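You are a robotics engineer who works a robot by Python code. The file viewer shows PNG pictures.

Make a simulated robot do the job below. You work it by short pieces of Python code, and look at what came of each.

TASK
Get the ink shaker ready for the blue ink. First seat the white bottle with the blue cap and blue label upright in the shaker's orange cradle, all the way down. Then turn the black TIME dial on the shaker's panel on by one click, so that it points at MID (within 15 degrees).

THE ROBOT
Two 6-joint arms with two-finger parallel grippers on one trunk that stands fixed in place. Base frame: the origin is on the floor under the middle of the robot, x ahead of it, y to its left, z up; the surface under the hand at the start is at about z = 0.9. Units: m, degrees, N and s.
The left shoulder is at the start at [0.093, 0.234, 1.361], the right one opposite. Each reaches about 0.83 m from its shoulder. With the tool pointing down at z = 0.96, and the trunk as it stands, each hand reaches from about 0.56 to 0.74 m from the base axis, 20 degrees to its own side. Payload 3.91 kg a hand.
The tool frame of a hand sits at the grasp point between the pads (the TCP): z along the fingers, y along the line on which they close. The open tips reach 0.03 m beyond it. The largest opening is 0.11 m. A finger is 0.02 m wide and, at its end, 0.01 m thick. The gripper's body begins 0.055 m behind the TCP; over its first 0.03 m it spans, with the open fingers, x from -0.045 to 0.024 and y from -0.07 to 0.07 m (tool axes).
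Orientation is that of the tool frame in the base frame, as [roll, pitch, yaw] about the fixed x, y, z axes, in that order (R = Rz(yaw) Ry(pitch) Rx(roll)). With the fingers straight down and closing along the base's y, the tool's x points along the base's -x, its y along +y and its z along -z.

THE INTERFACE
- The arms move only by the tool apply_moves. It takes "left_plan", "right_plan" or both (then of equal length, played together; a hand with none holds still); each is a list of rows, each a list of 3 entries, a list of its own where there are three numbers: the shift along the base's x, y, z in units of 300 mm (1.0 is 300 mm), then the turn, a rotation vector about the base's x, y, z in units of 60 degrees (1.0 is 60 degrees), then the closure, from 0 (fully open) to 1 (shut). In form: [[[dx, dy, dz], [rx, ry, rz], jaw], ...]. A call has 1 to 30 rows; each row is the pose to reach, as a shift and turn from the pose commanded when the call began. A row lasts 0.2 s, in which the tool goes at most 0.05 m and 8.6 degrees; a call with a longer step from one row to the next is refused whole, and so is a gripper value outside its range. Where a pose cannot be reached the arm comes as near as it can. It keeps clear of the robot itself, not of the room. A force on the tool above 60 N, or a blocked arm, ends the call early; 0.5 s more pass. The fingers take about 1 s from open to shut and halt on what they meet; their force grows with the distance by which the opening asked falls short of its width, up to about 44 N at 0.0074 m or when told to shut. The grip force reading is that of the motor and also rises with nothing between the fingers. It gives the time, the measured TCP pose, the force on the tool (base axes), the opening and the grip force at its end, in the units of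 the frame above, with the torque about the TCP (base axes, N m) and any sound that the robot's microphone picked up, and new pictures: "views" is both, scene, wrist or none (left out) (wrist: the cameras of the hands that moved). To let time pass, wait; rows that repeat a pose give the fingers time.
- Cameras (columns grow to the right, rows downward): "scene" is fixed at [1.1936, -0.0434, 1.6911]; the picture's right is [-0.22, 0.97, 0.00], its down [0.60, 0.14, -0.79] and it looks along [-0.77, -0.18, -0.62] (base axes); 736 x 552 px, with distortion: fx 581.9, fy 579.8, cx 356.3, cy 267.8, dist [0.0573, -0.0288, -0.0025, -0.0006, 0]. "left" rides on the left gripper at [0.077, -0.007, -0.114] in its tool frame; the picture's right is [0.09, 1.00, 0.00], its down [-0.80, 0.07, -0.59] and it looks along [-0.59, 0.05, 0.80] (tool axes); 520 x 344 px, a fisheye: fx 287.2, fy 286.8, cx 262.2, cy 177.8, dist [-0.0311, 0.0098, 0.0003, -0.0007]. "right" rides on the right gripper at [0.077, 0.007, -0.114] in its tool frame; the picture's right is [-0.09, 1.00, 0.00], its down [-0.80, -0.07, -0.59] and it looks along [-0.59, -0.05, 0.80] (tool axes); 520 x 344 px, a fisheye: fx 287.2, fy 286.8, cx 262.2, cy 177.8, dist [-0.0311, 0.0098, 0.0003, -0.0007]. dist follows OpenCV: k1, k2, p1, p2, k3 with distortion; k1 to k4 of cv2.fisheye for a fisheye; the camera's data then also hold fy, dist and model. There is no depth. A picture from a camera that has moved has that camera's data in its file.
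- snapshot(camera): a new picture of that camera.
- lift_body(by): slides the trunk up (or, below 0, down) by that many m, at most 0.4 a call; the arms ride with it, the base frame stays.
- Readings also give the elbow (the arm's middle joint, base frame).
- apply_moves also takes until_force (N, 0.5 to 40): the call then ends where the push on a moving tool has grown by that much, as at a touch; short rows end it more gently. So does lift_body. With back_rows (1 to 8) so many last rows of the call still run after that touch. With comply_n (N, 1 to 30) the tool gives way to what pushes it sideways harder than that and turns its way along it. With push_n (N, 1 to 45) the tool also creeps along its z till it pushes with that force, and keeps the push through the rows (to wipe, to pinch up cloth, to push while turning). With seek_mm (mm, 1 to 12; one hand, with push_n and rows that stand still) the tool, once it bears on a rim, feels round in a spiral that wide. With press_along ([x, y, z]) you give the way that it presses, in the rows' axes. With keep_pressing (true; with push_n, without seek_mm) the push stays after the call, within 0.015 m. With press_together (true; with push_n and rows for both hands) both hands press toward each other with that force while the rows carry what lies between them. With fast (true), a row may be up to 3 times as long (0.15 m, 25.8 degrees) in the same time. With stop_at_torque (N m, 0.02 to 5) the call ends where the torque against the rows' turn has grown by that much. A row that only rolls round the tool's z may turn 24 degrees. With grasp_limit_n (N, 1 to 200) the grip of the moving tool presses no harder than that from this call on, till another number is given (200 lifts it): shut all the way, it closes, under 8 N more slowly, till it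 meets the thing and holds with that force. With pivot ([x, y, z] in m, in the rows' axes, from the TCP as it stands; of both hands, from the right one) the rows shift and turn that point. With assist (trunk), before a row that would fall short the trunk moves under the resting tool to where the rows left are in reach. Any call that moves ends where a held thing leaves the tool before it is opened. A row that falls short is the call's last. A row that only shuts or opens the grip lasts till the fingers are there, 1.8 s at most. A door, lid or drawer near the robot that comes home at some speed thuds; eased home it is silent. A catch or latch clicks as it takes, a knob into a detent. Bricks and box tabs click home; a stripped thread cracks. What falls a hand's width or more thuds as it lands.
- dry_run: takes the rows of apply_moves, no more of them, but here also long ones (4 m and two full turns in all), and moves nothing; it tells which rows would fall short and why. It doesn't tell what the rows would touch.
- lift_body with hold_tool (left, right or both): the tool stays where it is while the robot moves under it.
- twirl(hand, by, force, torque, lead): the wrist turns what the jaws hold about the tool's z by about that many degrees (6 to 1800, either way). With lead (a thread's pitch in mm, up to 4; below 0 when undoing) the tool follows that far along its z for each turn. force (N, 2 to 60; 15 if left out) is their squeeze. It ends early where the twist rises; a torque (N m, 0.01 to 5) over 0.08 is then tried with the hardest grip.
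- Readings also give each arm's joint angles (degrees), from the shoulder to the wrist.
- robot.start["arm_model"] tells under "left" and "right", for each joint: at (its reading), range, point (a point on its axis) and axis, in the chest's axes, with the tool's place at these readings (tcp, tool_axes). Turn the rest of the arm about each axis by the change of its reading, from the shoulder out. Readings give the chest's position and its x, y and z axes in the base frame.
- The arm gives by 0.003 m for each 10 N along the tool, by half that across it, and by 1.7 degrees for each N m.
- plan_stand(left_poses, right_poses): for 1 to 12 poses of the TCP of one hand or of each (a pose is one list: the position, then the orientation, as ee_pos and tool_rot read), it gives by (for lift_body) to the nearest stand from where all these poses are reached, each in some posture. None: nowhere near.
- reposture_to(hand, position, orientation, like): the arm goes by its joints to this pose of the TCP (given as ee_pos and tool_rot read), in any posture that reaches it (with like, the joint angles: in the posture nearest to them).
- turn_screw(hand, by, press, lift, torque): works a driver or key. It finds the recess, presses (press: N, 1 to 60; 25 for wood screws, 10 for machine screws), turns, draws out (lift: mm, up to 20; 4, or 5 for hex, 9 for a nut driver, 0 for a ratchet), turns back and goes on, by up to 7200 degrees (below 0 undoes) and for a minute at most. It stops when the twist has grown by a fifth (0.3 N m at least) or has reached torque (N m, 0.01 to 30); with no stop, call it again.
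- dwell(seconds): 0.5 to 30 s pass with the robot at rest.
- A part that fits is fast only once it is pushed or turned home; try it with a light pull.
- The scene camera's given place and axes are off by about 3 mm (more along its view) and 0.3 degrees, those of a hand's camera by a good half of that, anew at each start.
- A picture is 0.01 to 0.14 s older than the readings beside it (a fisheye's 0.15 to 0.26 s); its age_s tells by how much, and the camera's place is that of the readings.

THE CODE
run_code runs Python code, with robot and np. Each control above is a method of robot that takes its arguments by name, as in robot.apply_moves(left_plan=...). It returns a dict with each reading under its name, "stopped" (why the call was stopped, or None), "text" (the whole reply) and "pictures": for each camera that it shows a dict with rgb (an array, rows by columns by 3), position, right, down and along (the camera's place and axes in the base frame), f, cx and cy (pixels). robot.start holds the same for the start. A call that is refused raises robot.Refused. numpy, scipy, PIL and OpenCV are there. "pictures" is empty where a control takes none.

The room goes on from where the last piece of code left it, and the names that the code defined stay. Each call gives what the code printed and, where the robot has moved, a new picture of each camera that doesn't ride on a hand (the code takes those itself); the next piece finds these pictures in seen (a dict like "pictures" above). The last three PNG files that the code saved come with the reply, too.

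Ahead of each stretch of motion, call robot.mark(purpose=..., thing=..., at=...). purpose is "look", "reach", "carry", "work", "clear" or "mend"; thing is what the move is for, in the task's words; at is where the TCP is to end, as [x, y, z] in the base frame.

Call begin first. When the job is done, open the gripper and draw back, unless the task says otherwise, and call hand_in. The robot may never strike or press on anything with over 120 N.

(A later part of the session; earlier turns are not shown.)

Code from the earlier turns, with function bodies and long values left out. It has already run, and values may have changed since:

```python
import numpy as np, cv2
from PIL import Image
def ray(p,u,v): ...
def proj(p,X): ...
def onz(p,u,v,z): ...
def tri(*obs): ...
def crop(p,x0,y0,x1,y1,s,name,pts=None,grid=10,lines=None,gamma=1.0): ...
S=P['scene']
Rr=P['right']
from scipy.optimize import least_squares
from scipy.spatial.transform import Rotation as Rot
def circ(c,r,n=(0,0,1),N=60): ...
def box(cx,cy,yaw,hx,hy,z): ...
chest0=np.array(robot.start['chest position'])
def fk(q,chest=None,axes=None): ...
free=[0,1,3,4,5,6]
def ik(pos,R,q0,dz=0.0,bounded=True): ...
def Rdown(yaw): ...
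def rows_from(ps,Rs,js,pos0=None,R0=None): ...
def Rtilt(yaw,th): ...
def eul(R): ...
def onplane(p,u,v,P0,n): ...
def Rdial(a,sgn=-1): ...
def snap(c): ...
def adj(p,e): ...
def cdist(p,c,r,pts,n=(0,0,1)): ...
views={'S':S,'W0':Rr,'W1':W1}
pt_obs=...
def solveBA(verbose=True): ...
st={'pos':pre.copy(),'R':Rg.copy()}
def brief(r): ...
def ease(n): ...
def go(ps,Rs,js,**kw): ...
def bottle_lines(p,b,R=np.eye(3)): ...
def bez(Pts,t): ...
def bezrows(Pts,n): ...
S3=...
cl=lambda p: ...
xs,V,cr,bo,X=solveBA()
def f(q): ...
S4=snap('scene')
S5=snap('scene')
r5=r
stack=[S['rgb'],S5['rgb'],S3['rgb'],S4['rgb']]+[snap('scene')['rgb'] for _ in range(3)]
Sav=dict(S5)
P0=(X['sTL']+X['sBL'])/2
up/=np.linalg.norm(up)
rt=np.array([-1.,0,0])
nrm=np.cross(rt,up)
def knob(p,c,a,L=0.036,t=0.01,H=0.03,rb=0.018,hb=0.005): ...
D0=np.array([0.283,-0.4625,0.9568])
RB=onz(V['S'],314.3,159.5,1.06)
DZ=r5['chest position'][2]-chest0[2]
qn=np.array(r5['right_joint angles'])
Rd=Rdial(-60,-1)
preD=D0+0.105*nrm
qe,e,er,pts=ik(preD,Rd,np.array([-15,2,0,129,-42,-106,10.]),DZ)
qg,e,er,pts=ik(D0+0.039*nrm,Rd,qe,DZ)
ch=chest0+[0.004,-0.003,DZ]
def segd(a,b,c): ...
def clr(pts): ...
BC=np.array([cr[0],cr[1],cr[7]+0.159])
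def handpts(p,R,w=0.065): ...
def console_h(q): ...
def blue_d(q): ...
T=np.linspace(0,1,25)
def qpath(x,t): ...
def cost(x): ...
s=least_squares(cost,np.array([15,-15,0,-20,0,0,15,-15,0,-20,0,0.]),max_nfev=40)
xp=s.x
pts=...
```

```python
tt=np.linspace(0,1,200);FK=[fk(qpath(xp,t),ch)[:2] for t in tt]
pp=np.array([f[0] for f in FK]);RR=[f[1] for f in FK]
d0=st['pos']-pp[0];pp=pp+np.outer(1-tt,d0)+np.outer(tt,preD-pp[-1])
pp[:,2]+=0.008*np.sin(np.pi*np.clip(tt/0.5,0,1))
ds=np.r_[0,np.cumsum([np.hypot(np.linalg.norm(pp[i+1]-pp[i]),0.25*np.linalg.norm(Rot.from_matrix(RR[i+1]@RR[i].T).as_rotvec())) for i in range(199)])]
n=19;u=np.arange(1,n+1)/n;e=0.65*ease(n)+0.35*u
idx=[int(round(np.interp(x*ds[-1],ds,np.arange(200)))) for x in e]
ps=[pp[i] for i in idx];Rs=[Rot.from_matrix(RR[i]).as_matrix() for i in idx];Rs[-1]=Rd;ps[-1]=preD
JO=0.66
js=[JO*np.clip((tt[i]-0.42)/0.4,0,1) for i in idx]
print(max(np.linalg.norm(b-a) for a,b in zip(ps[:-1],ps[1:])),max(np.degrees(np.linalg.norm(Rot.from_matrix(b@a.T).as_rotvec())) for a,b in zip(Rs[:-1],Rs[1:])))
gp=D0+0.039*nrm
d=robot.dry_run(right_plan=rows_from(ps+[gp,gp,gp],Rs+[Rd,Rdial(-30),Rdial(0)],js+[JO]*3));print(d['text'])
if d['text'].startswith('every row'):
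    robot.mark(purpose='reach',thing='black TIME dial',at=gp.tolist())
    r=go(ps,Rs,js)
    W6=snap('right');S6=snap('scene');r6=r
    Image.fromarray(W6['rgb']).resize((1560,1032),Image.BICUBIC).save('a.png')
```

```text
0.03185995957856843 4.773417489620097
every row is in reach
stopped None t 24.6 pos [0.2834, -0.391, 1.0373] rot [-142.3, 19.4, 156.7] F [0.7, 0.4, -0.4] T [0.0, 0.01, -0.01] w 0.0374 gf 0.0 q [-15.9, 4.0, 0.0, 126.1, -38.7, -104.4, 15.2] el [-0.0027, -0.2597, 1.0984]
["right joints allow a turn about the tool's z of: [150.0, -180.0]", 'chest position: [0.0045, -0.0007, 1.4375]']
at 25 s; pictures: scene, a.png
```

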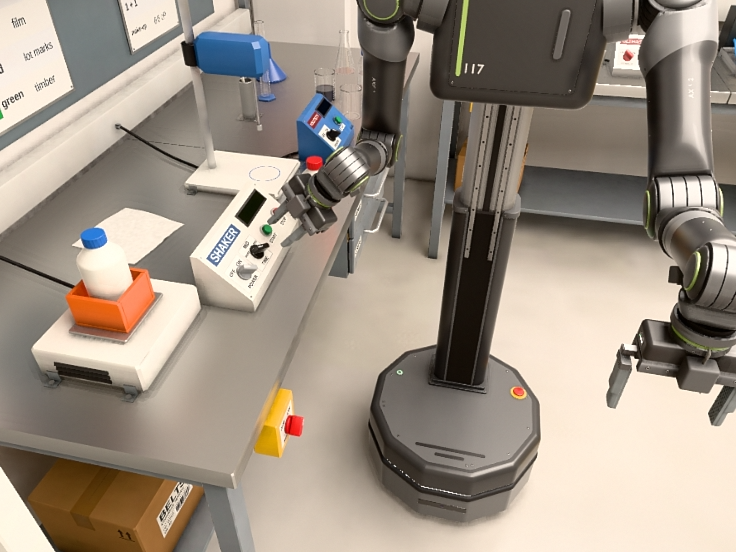

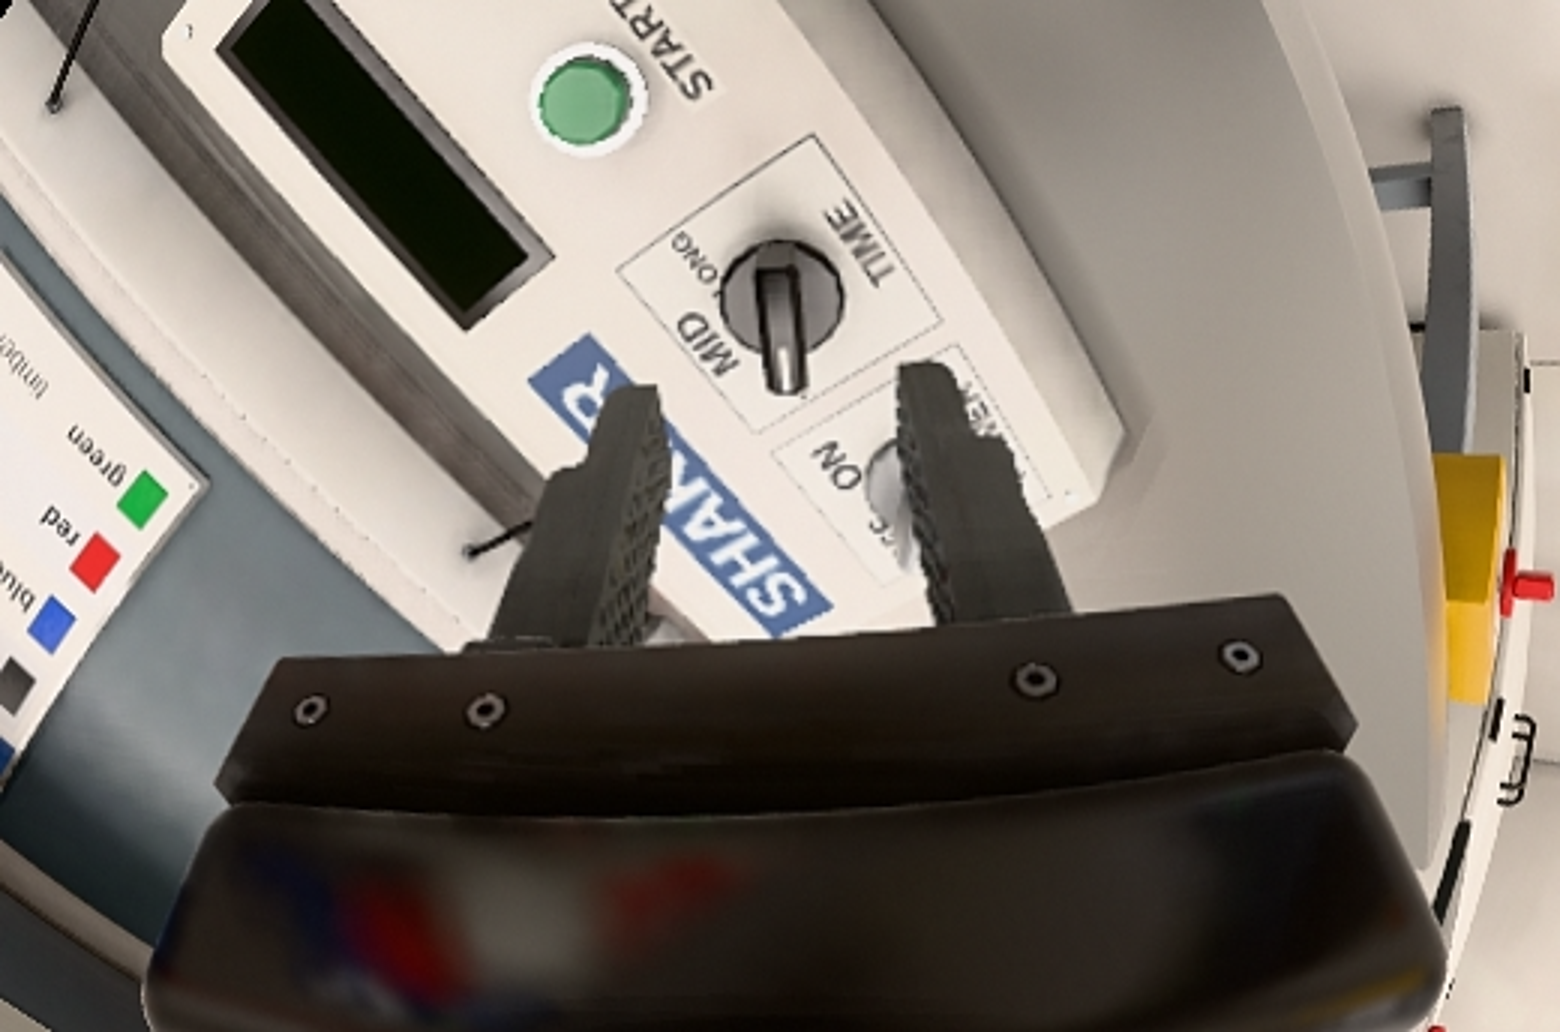

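```python
A6=adj(W6,xs[6:12])
crop(W6,195,35,325,155,9,'a.png',gamma=0.8,lines=knob(A6,D0,-60,L=0.032,t=0.009,H=0.026,rb=0.017,hb=0.004))
crop(W6,195,35,325,155,9,'b.png',gamma=0.8)
crop(W6,50,0,380,220,4,'c.png',grid=20)
```

```text
at 25 s; pictures: a.png, b.png, c.png
```

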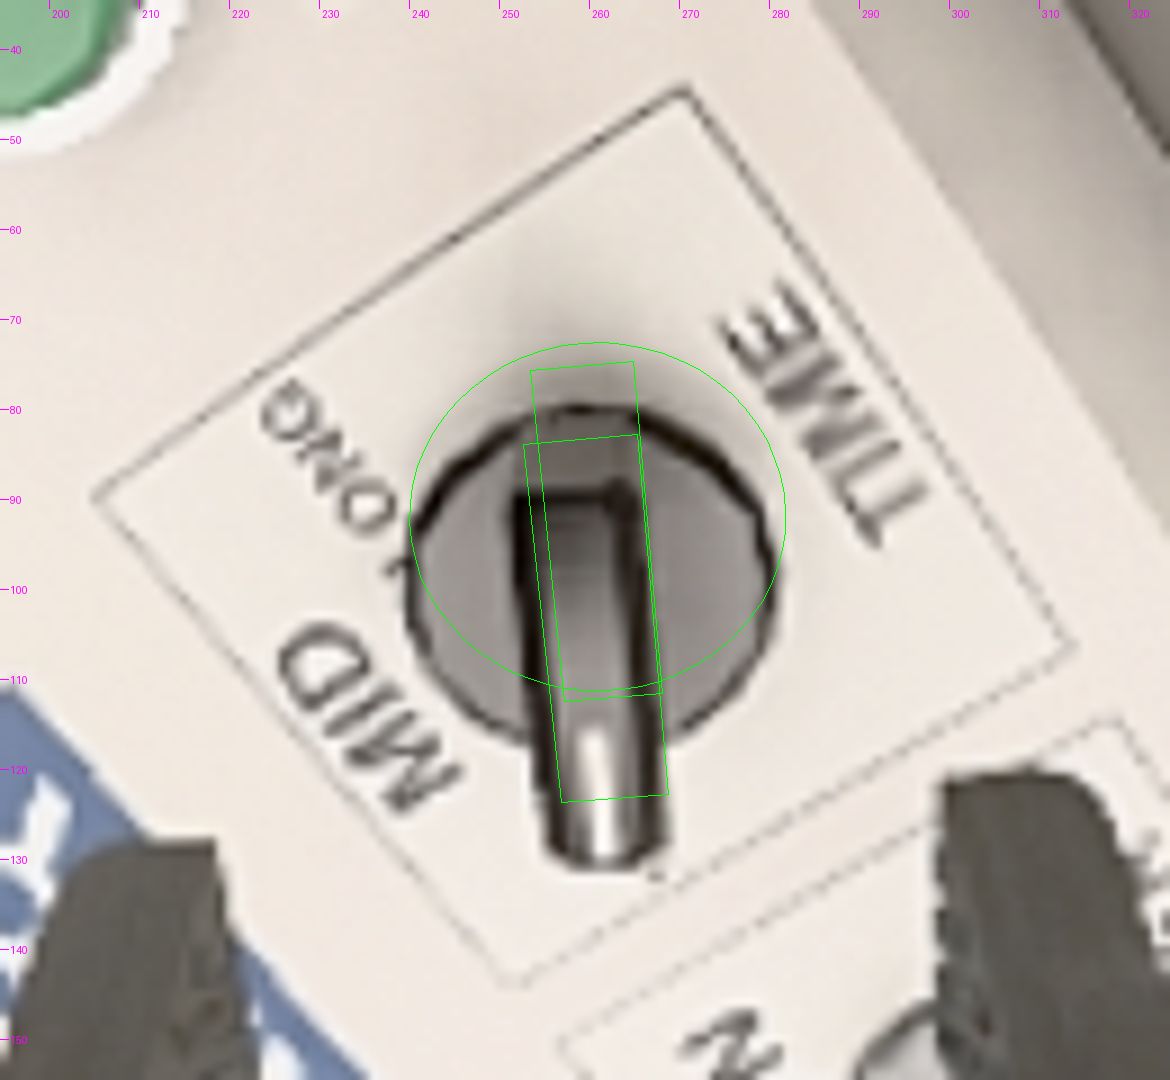

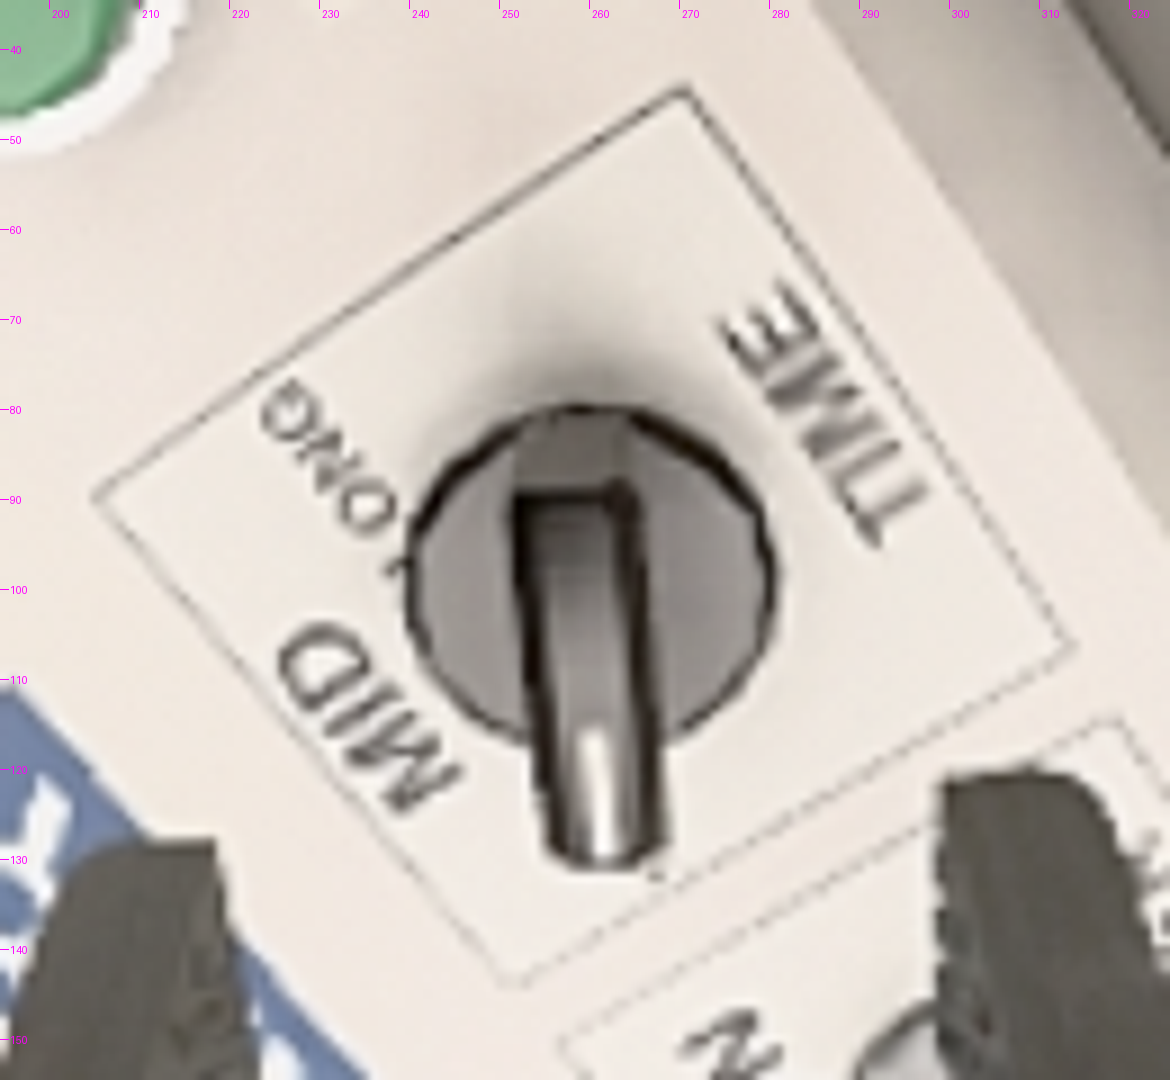

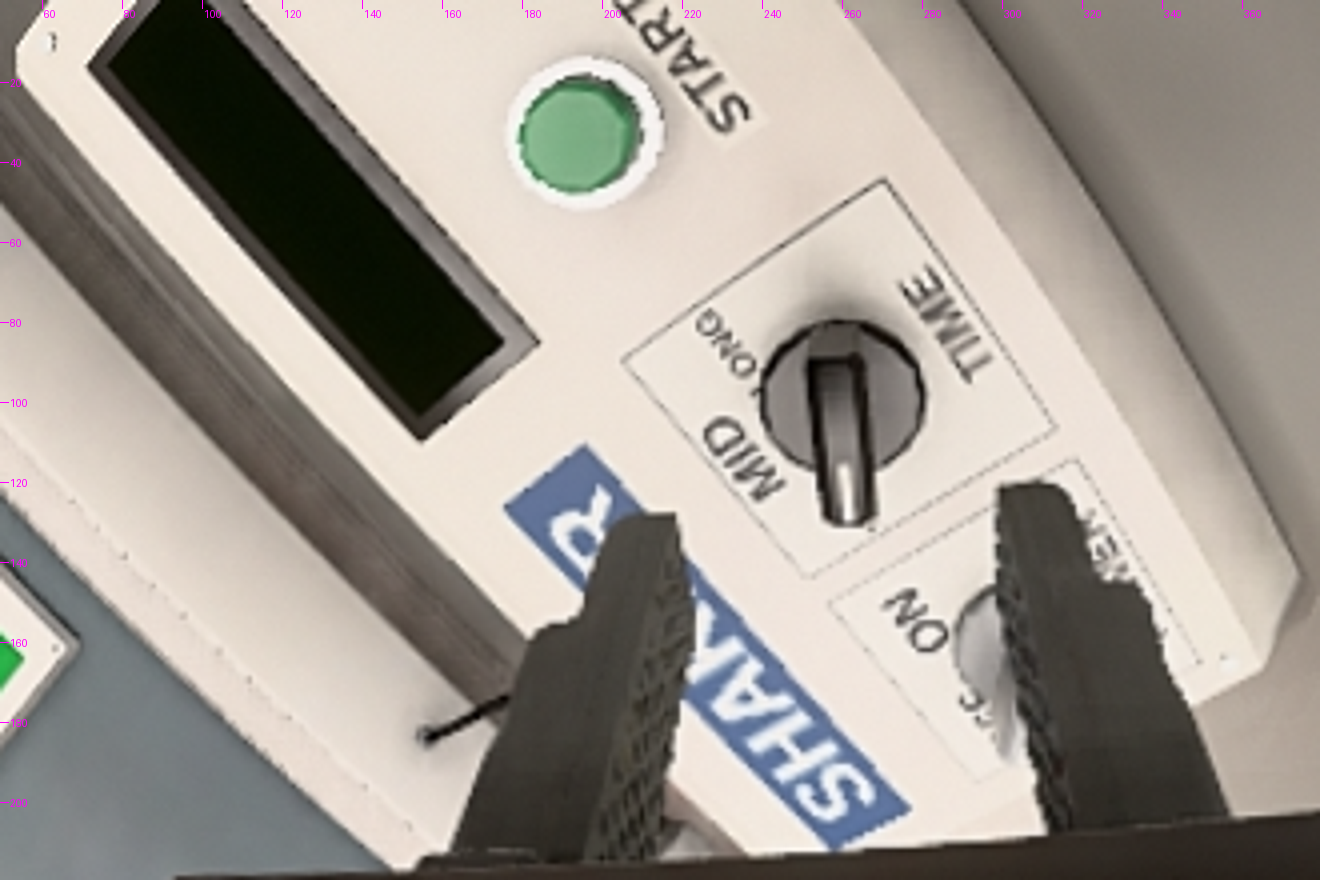

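```python
views['W6']=W6
pt_obs['sBL'].append(('W6',(355.5,165)));pt_obs['lBL'].append(('W6',(277.3,201.5)))
pt_obs.update({'lBR':[('S',(240.4,231)),('W6',(195.7,110.3))],'lTR':[('S',(231,223.3)),('W6',(175,126.2))],
 'tTL':[('W0',(243.3,22.2)),('W6',(251.5,144.3))],'tBL':[('W0',(283.6,16)),('W6',(314,106.3))],
 'pTR':[('W0',(243.8,28.7)),('W6',(256.3,150.5))],'pBR':[('W0',(284.2,21.7)),('W6',(318.3,114))],
 'pTL':[('W0',(250,80.7)),('W6',(294.5,194.8))],'pBL':[('W0',(287,68.5)),('W6',(349.7,165))],
 'dTL':[('S',(234.3,215.8)),('W6',(154.8,109.8))],'dBL':[('S',(247.3,227)),('W6',(184.5,85))],
 'top':[('S',(262.7,245.7)),('W6',(260,109.5))]})
xs,V,cr,bo,X=solveBA()
Q=np.array([X[k] for k in ['sTL','sBL','lTL','lBL','lBR','lTR','tTL','tBL','pTR','pBR','pTL','pBL']])
c=Q.mean(0);n_=np.linalg.svd(Q-c)[2][2];n_*=np.sign(n_[2]);print('normal',n_,((Q-c)@n_).round(4))
stk=[onplane(V['W6'],*q,c,n_) for q in [(251.5,144.3),(314,106.3),(270.3,44),(204.7,89.7)]];print(np.array(stk))
print('top height',(X['top']-c)@n_,'foot',X['top']-n_*((X['top']-c)@n_))
disc=[(239.5,100),(241,91),(247,83.7),(253,80.3),(260,79.2),(267,80.5),(274,84.5),(279,91),(281,100),(278.5,109),(272,115.5),(249,116),(242.5,109.5)]
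for h in [0.001,0.004]:
    f=lambda q:cdist(V['W6'],c+h*n_+q[0]*np.cross(np.cross(n_,rt),n_)+q[1]*np.cross(n_,rt),q[2],np.array(disc,float),n_)
    s=least_squares(f,[0.06,-0.02,0.017],x_scale=.001);q=s.x;print(h,c+q[0]*np.cross(np.cross(n_,rt),n_)+q[1]*np.cross(n_,rt),q[2],np.abs(s.fun).max())
print('MID',onplane(V['W6'],235.5,114,c,n_))
```

```text
rms 0.4987301279325539 max 1.9792618771638597
scene err [-0.0001  0.0047  0.0033] [-0.0958  0.2136 -0.0324]
hand err [ 0.0008  0.     -0.0016] [0.0696 0.1485 0.0634]
cradle [ 0.5304 -0.6286  0.0045  0.0481  0.04    1.0445  0.9805  0.9858] [0.0012 0.0013 0.0034 0.0002 0.0002 0.0014 0.0015 0.0021]
bottle [ 0.6661 -0.4406  0.9032  1.0614  0.0366  0.0181] [0.0014 0.0013 0.002  0.0014 0.0005 0.0002]
{'sTL': array([ 0.3932, -0.5252,  1.0149]), 'sBL': array([ 0.3929, -0.4354,  0.9345]), 'lTL': array([ 0.3885, -0.5189,  1.0107]), 'lBL': array([ 0.3878, -0.5007,  0.9927]), 'lBR': array([ 0.2631, -0.5004,  0.9933]), 'lTR': array([ 0.2631, -0.5189,  1.01  ]), 'tTL': array([ 0.3179, -0.4871,  0.9806]), 'tBL': array([ 0.3177, -0.4392,  0.9375]), 'pTR': array([ 0.3256, -0.4873,  0.9807]), 'pBR': array([ 0.3254, -0.439 ,  0.9384]), 'pTL': array([ 0.3899, -0.4867,  0.9796]), 'pBL': array([ 0.3892, -0.4394,  0.9378]), 'dTL': array([ 0.2397, -0.5206,  1.013 ]), 'dBL': array([ 0.2399, -0.4946,  0.9887]), 'top': array([ 0.2854, -0.4447,  0.9798])}
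normal [0.0023 0.6696 0.7427] [-0.0002  0.0002  0.0009 -0.0002  0.0001  0.0001 -0.0003 -0.0003 -0.0003  0.0006 -0.0006  0.    ]
[[ 0.3178 -0.4868  0.9808]
 [ 0.3176 -0.439   0.9377]
 [ 0.2536 -0.4393  0.9381]
 [ 0.2536 -0.4872  0.9813]]
top height 0.027430334091206016 foot [ 0.2854 -0.463   0.9594]
0.001 [ 0.2871 -0.4638  0.9601] 0.017214242596047324 0.5041217867978036
0.004 [ 0.2862 -0.4633  0.9597] 0.016980015827633355 0.5041217866689347
MID [ 0.2862 -0.482   0.9765]
at 25 s; pictures: none, as the robot has not moved
```

```python
nrm=n_.copy();rt=np.array([-1.,0,0]);rt-=nrm*(rt@nrm);rt/=np.linalg.norm(rt);up=np.cross(nrm,rt);print(nrm,rt,up)
D0=np.array([0.2858,-0.4631,0.9595]);gp=D0+0.040*nrm;Rd=Rdial(-60)
Rm=Rot.from_euler('xyz',r6['right_tool_rot'],degrees=True).as_matrix()
print('rot err',Rot.from_matrix(Rm@st['R'].T).as_rotvec(degrees=True))
st['pos']=np.array(r6['right_ee_pos']);st['R']=Rm
p0=st['pos'].copy()
ps=[p0+(gp-p0)*s for s in ease(5)]
robot.mark(purpose='reach',thing='black TIME dial',at=gp.tolist())
r=go(ps+[gp],[Rd]*6,[JO]*5+[1],grasp_limit_n=15)
print('off axis',(np.array(r['right_ee_pos'])-gp)@np.stack([rt,up,nrm],1))
W7=snap('right');S7=snap('scene');r7=r
Image.fromarray(W7['rgb']).resize((1040,688),Image.BICUBIC).save('a.png')
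crop(S7,200,110,400,300,6,'b.png',grid=20)
```

```text
[0.0023 0.6696 0.7427] [-1.      0.0015  0.0017] [ 0.     -0.7427  0.6696]
rot err [0.2342 0.0426 0.0041]
stopped None t 29.1 pos [0.2842, -0.4364, 0.9884] rot [-141.9, 19.8, 157.0] F [-2.2, 4.4, -1.1] T [0.03, -0.08, 0.1] w 0.0109 gf 21.6 q [-17.0, 13.7, 0.0, 115.6, -28.7, -97.1, 25.8] el [-0.0041, -0.3149, 1.1062]
["right joints allow a turn about the tool's z of: [140.0, -190.0]", 'chest position: [0.0043, 0.0009, 1.4363]']
off axis [ 0.0017 -0.0005 -0.0007]
at 29 s; pictures: scene, a.png, b.png
```

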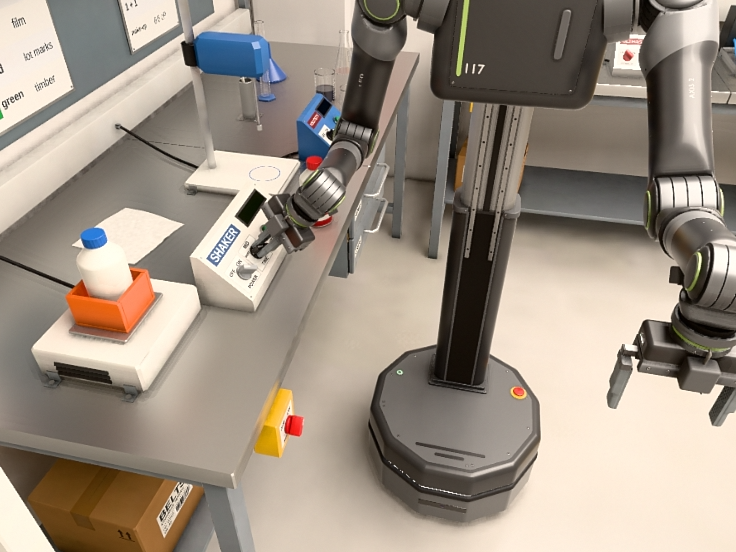

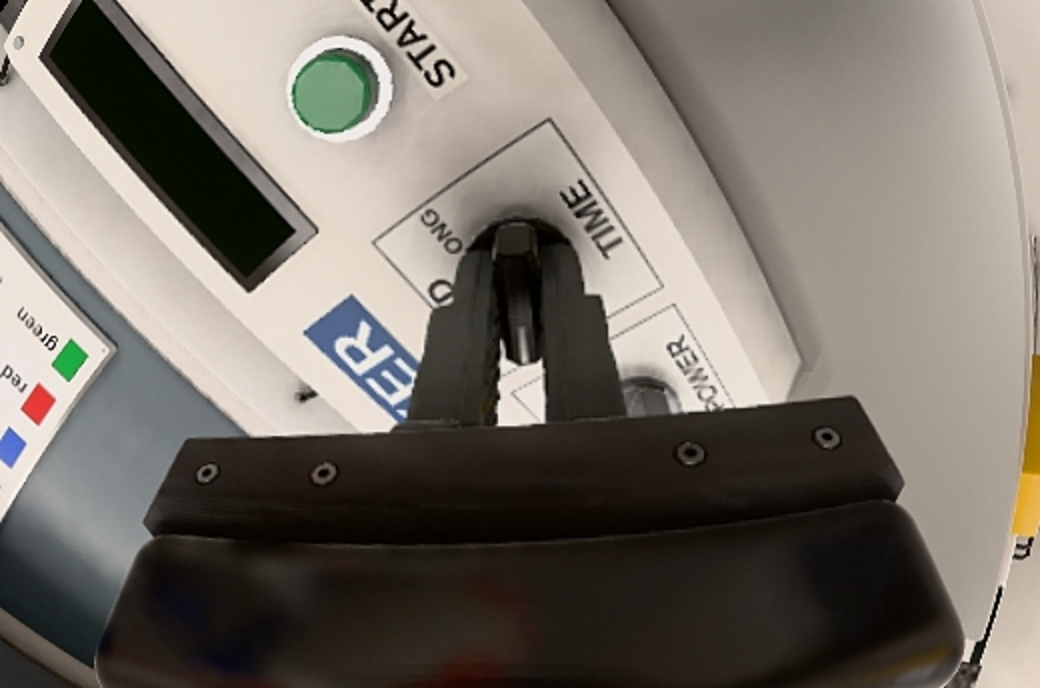

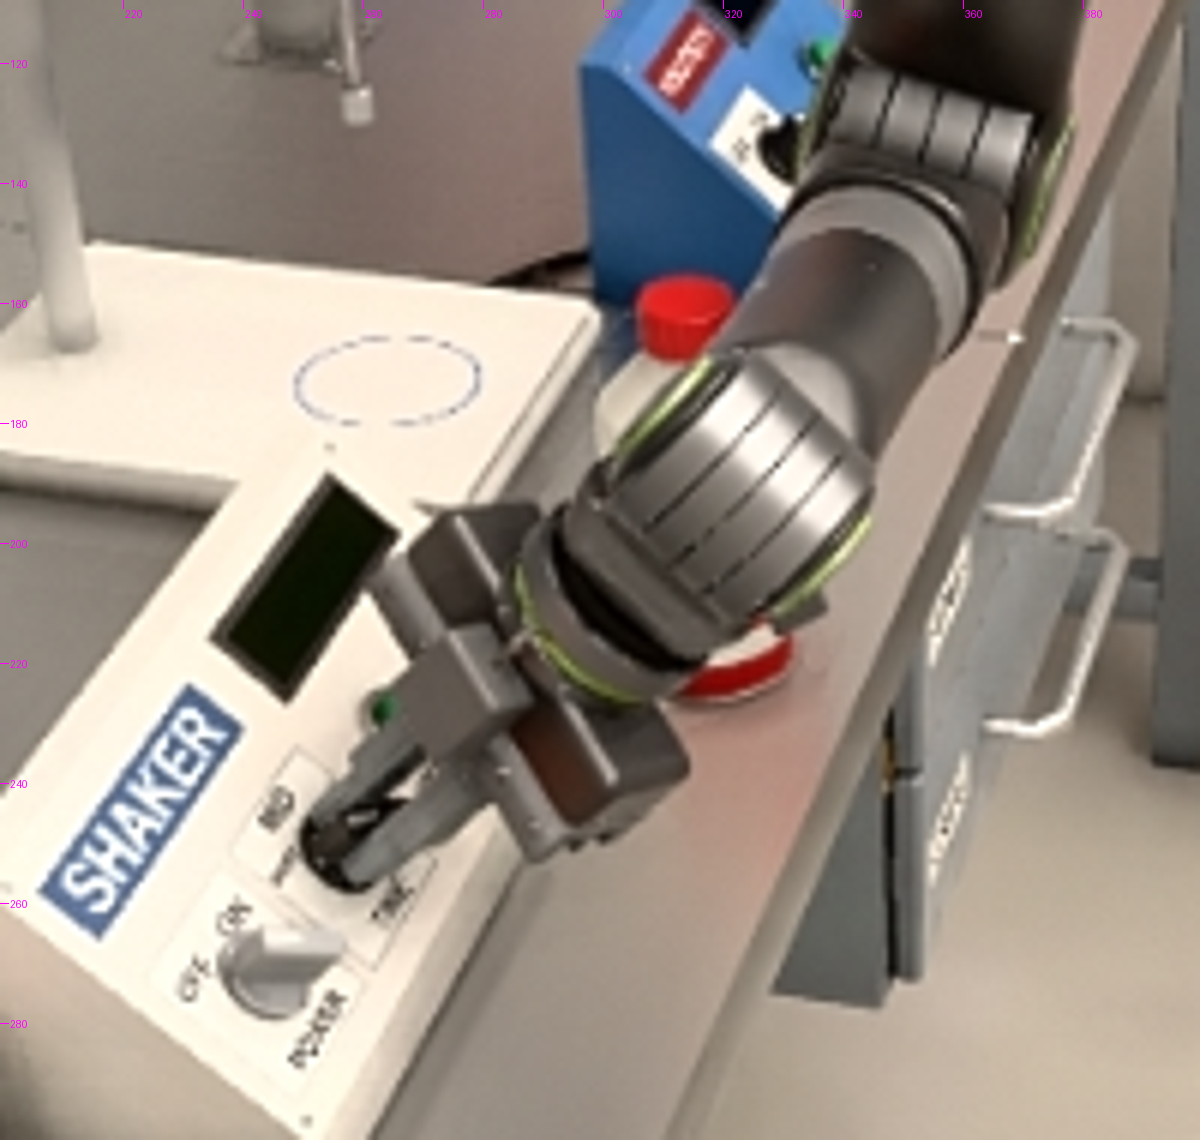

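```python
n=10;u=np.arange(1,n+1)/n;e=0.6*ease(n)+0.4*u
gp2=gp+0.0005*rt-0.0007*up
ps=[gp+(gp2-gp)*min(1,3*s) for s in e];Rs=[Rdial(-60+60*s) for s in e]
robot.mark(purpose='work',thing='black TIME dial',at=gp2.tolist())
r=go(ps,Rs,[1]*n,stop_at_torque=0.9)
print('off axis',(np.array(r['right_ee_pos'])-gp)@np.stack([rt,up,nrm],1),'Tn',np.array(r['right_wrist_torque'])@nrm)
W8=snap('right');S8=snap('scene');r8=r
Image.fromarray(W8['rgb']).resize((1040,688),Image.BICUBIC).save('a.png')
```

```text
stopped None t 31.4 pos [0.2841, -0.4364, 0.9884] rot [-180.0, 42.2, 89.8] F [-0.3, 3.9, 0.5] T [0.14, -0.12, 0.1] w 0.0109 gf 21.9 q [-16.9, 13.6, 0.0, 115.6, -28.9, -97.5, 85.9] el [-0.0041, -0.3149, 1.1062]
["right joints allow a turn about the tool's z of: [80.0, -250.0]", 'chest position: [0.0044, -0.0005, 1.4368]', 'heard: click']
off axis [ 0.0018 -0.0005 -0.0007] Tn -0.005769788809271691
at 31 s; pictures: scene, a.png
```

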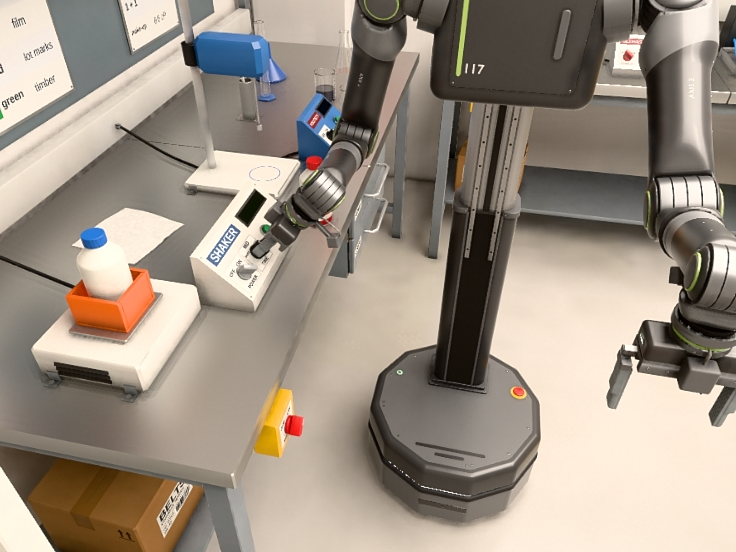

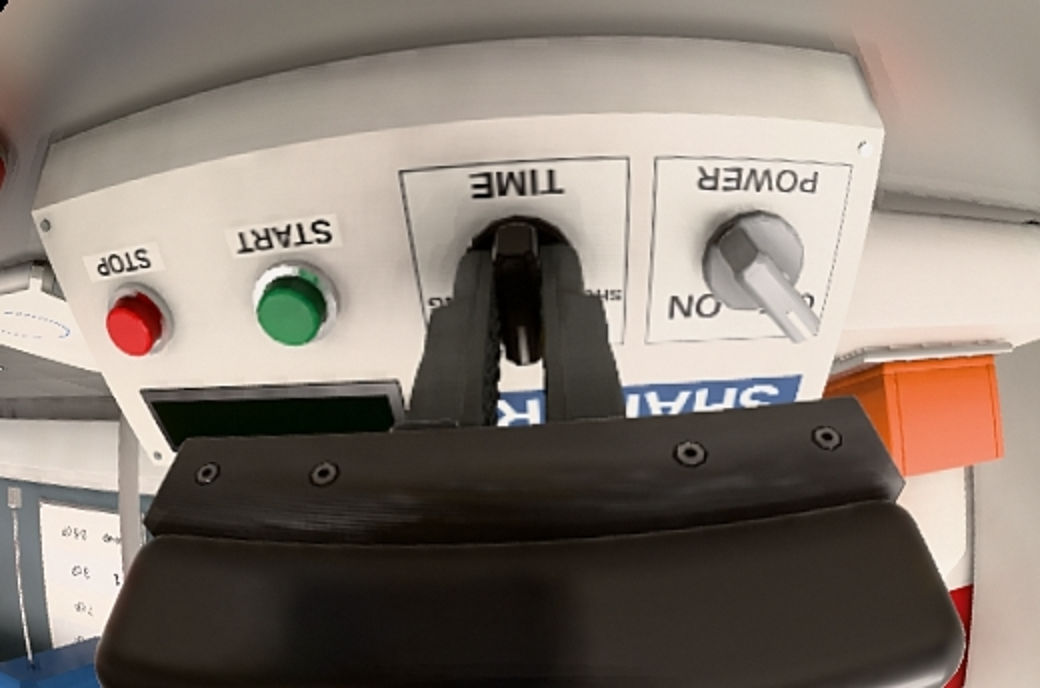

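```python
R0=Rdial(0);end=gp2+0.11*nrm
e=ease(7)
ps=[gp2]+[gp2+(end-gp2)*s for s in e];js=[JO]+[JO,JO,JO,0.45,0.2,0,0]
d=robot.dry_run(right_plan=rows_from(ps,[R0]*8,js));print(d['text'])
if d['text'].startswith('every row'):
    robot.mark(purpose='clear',thing='black TIME dial',at=end.tolist())
    r=go(ps,[R0]*8,js)
W9=snap('right');S9=snap('scene')
A9=adj(W9,xs[6:12])
Image.fromarray(W9['rgb'][::-1,::-1]).resize((1560,1032),Image.BICUBIC).save('a.png')
crop(W9,200,30,320,150,8,'b.png',lines=knob(A9,D0,0,L=0.033,t=0.010,H=0.027,rb=0.017,hb=0.004))
crop(S9,40,130,360,360,4,'c.png',grid=0,lines=bottle_lines(V['S'],[cr[0],cr[1],cr[7]])[2:])
```

```text
every row is in reach
stopped None t 34.2 pos [0.2856, -0.3644, 1.0697] rot [-179.8, 42.4, 89.9] F [-0.4, -0.1, 0.4] T [0.04, -0.03, 0.01] w 0.1097 gf 0.0 q [-13.5, -4.0, 0.0, 130.9, -48.4, -106.4, 66.7] el [0.0194, -0.2108, 1.0913]
["right joints allow a turn about the tool's z of: [100.0, -230.0]", 'chest position: [0.0049, -0.0008, 1.4368]']
at 34 s; pictures: scene, a.png, b.png, c.png
```

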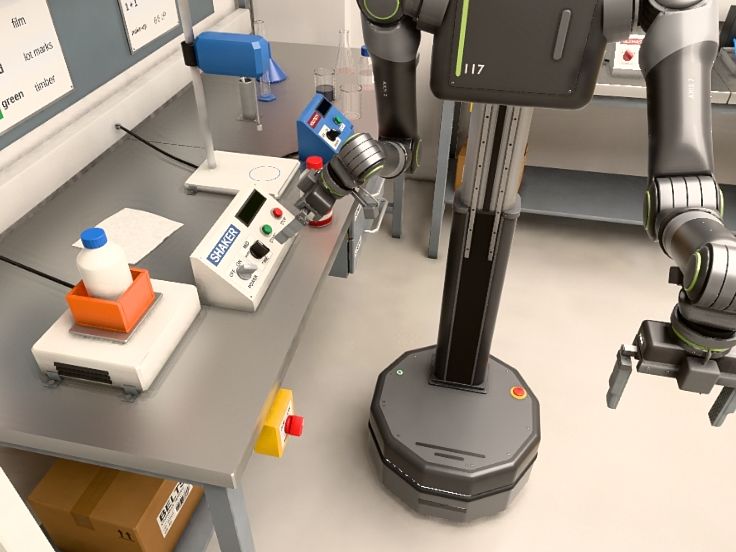

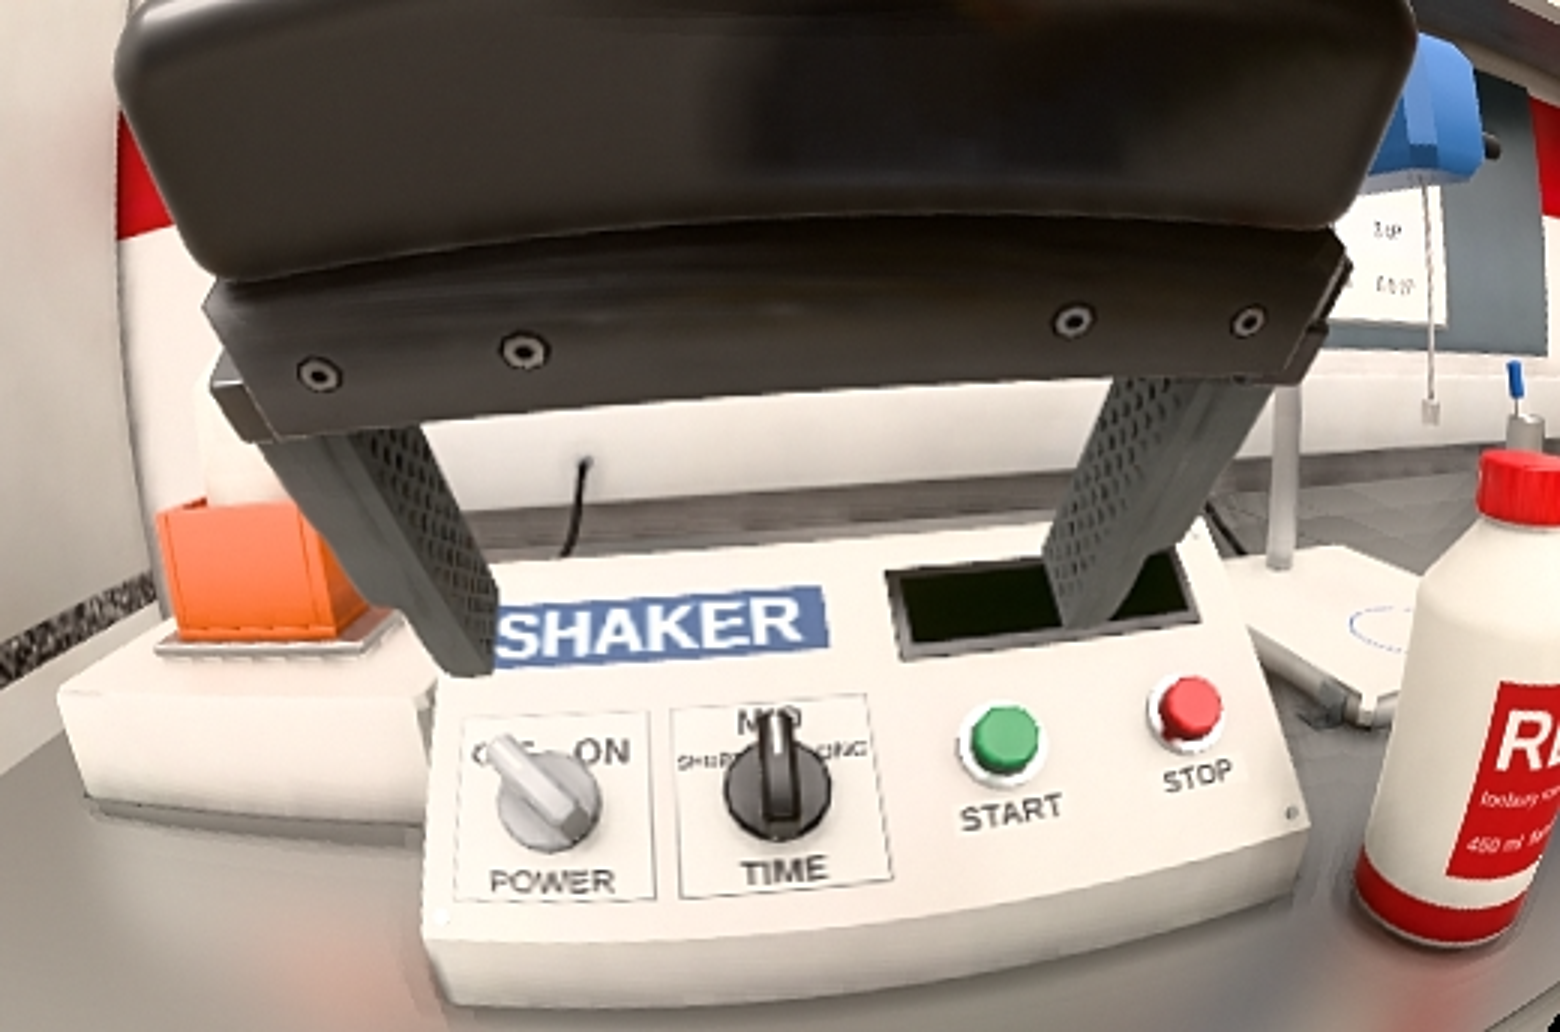

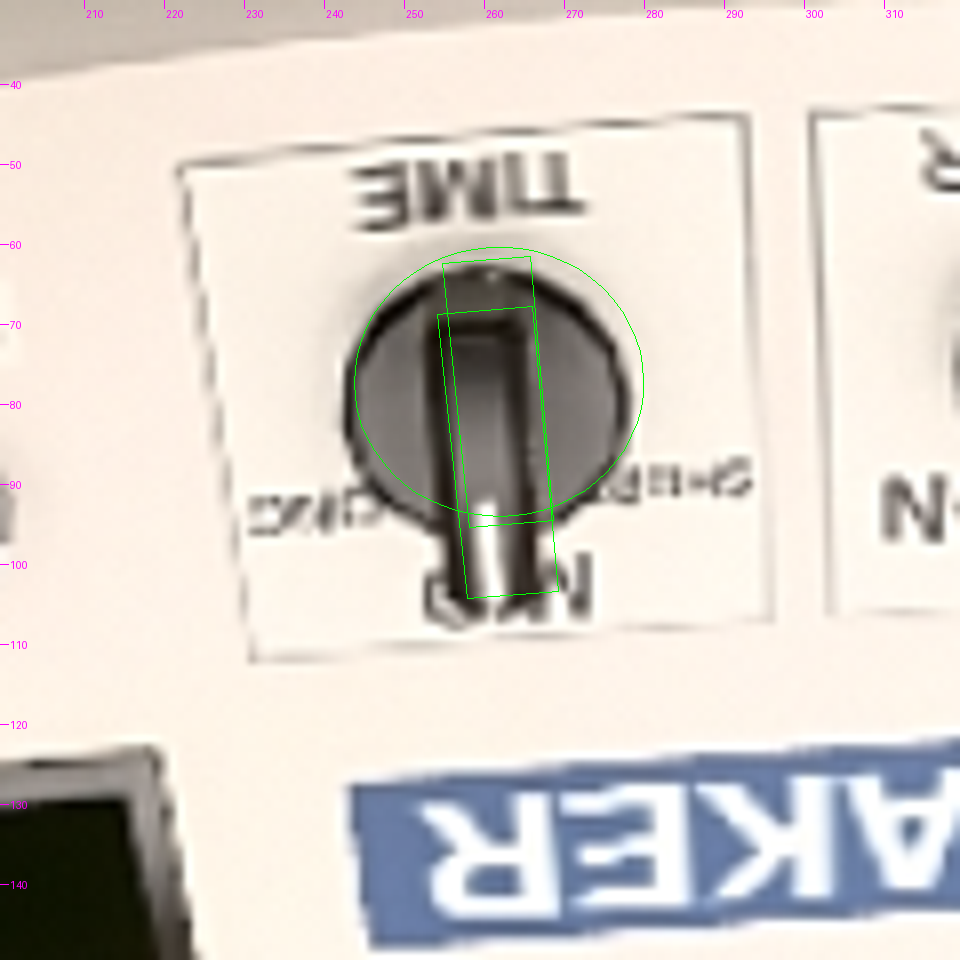

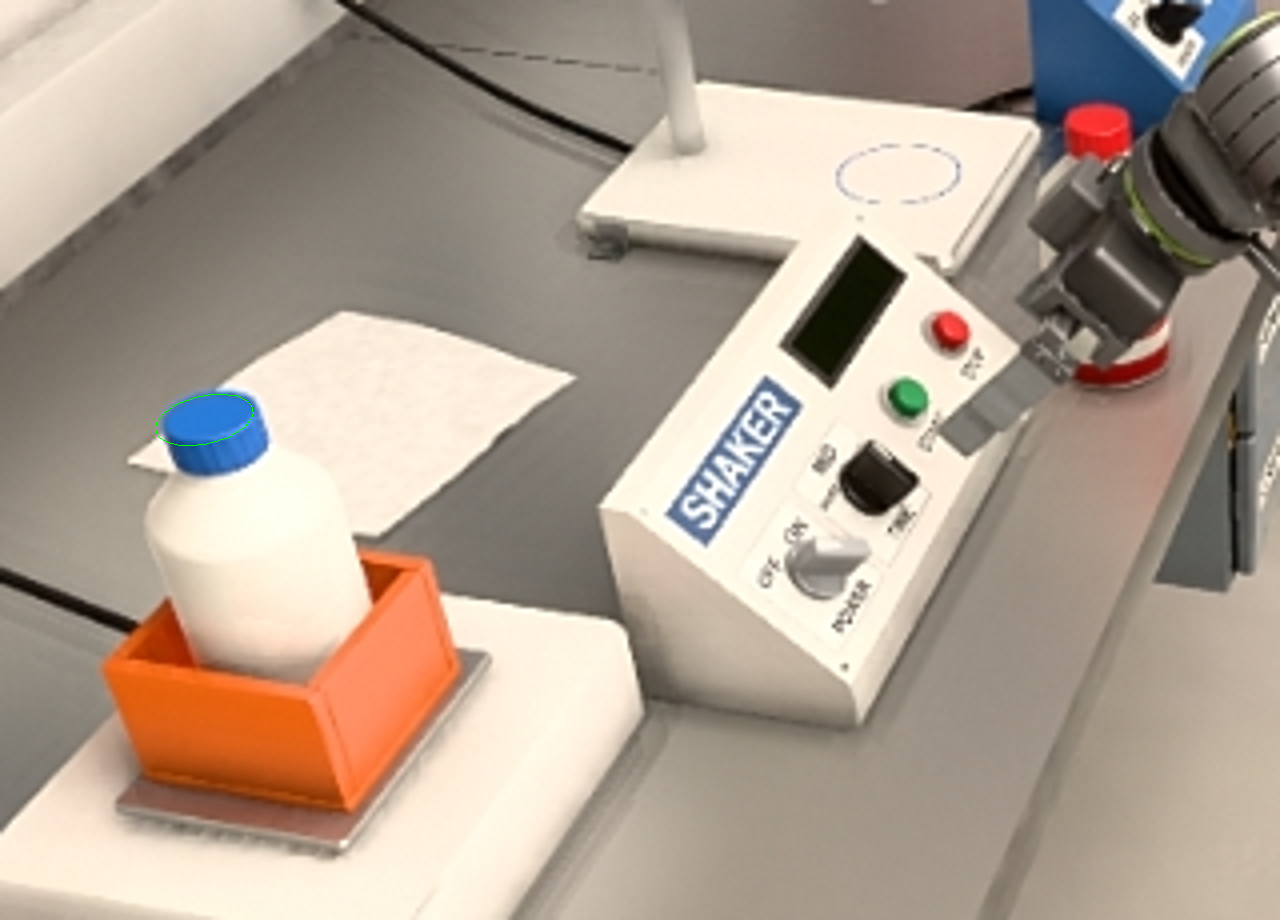

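Request:
hand_in()

```text
Handed in.
```

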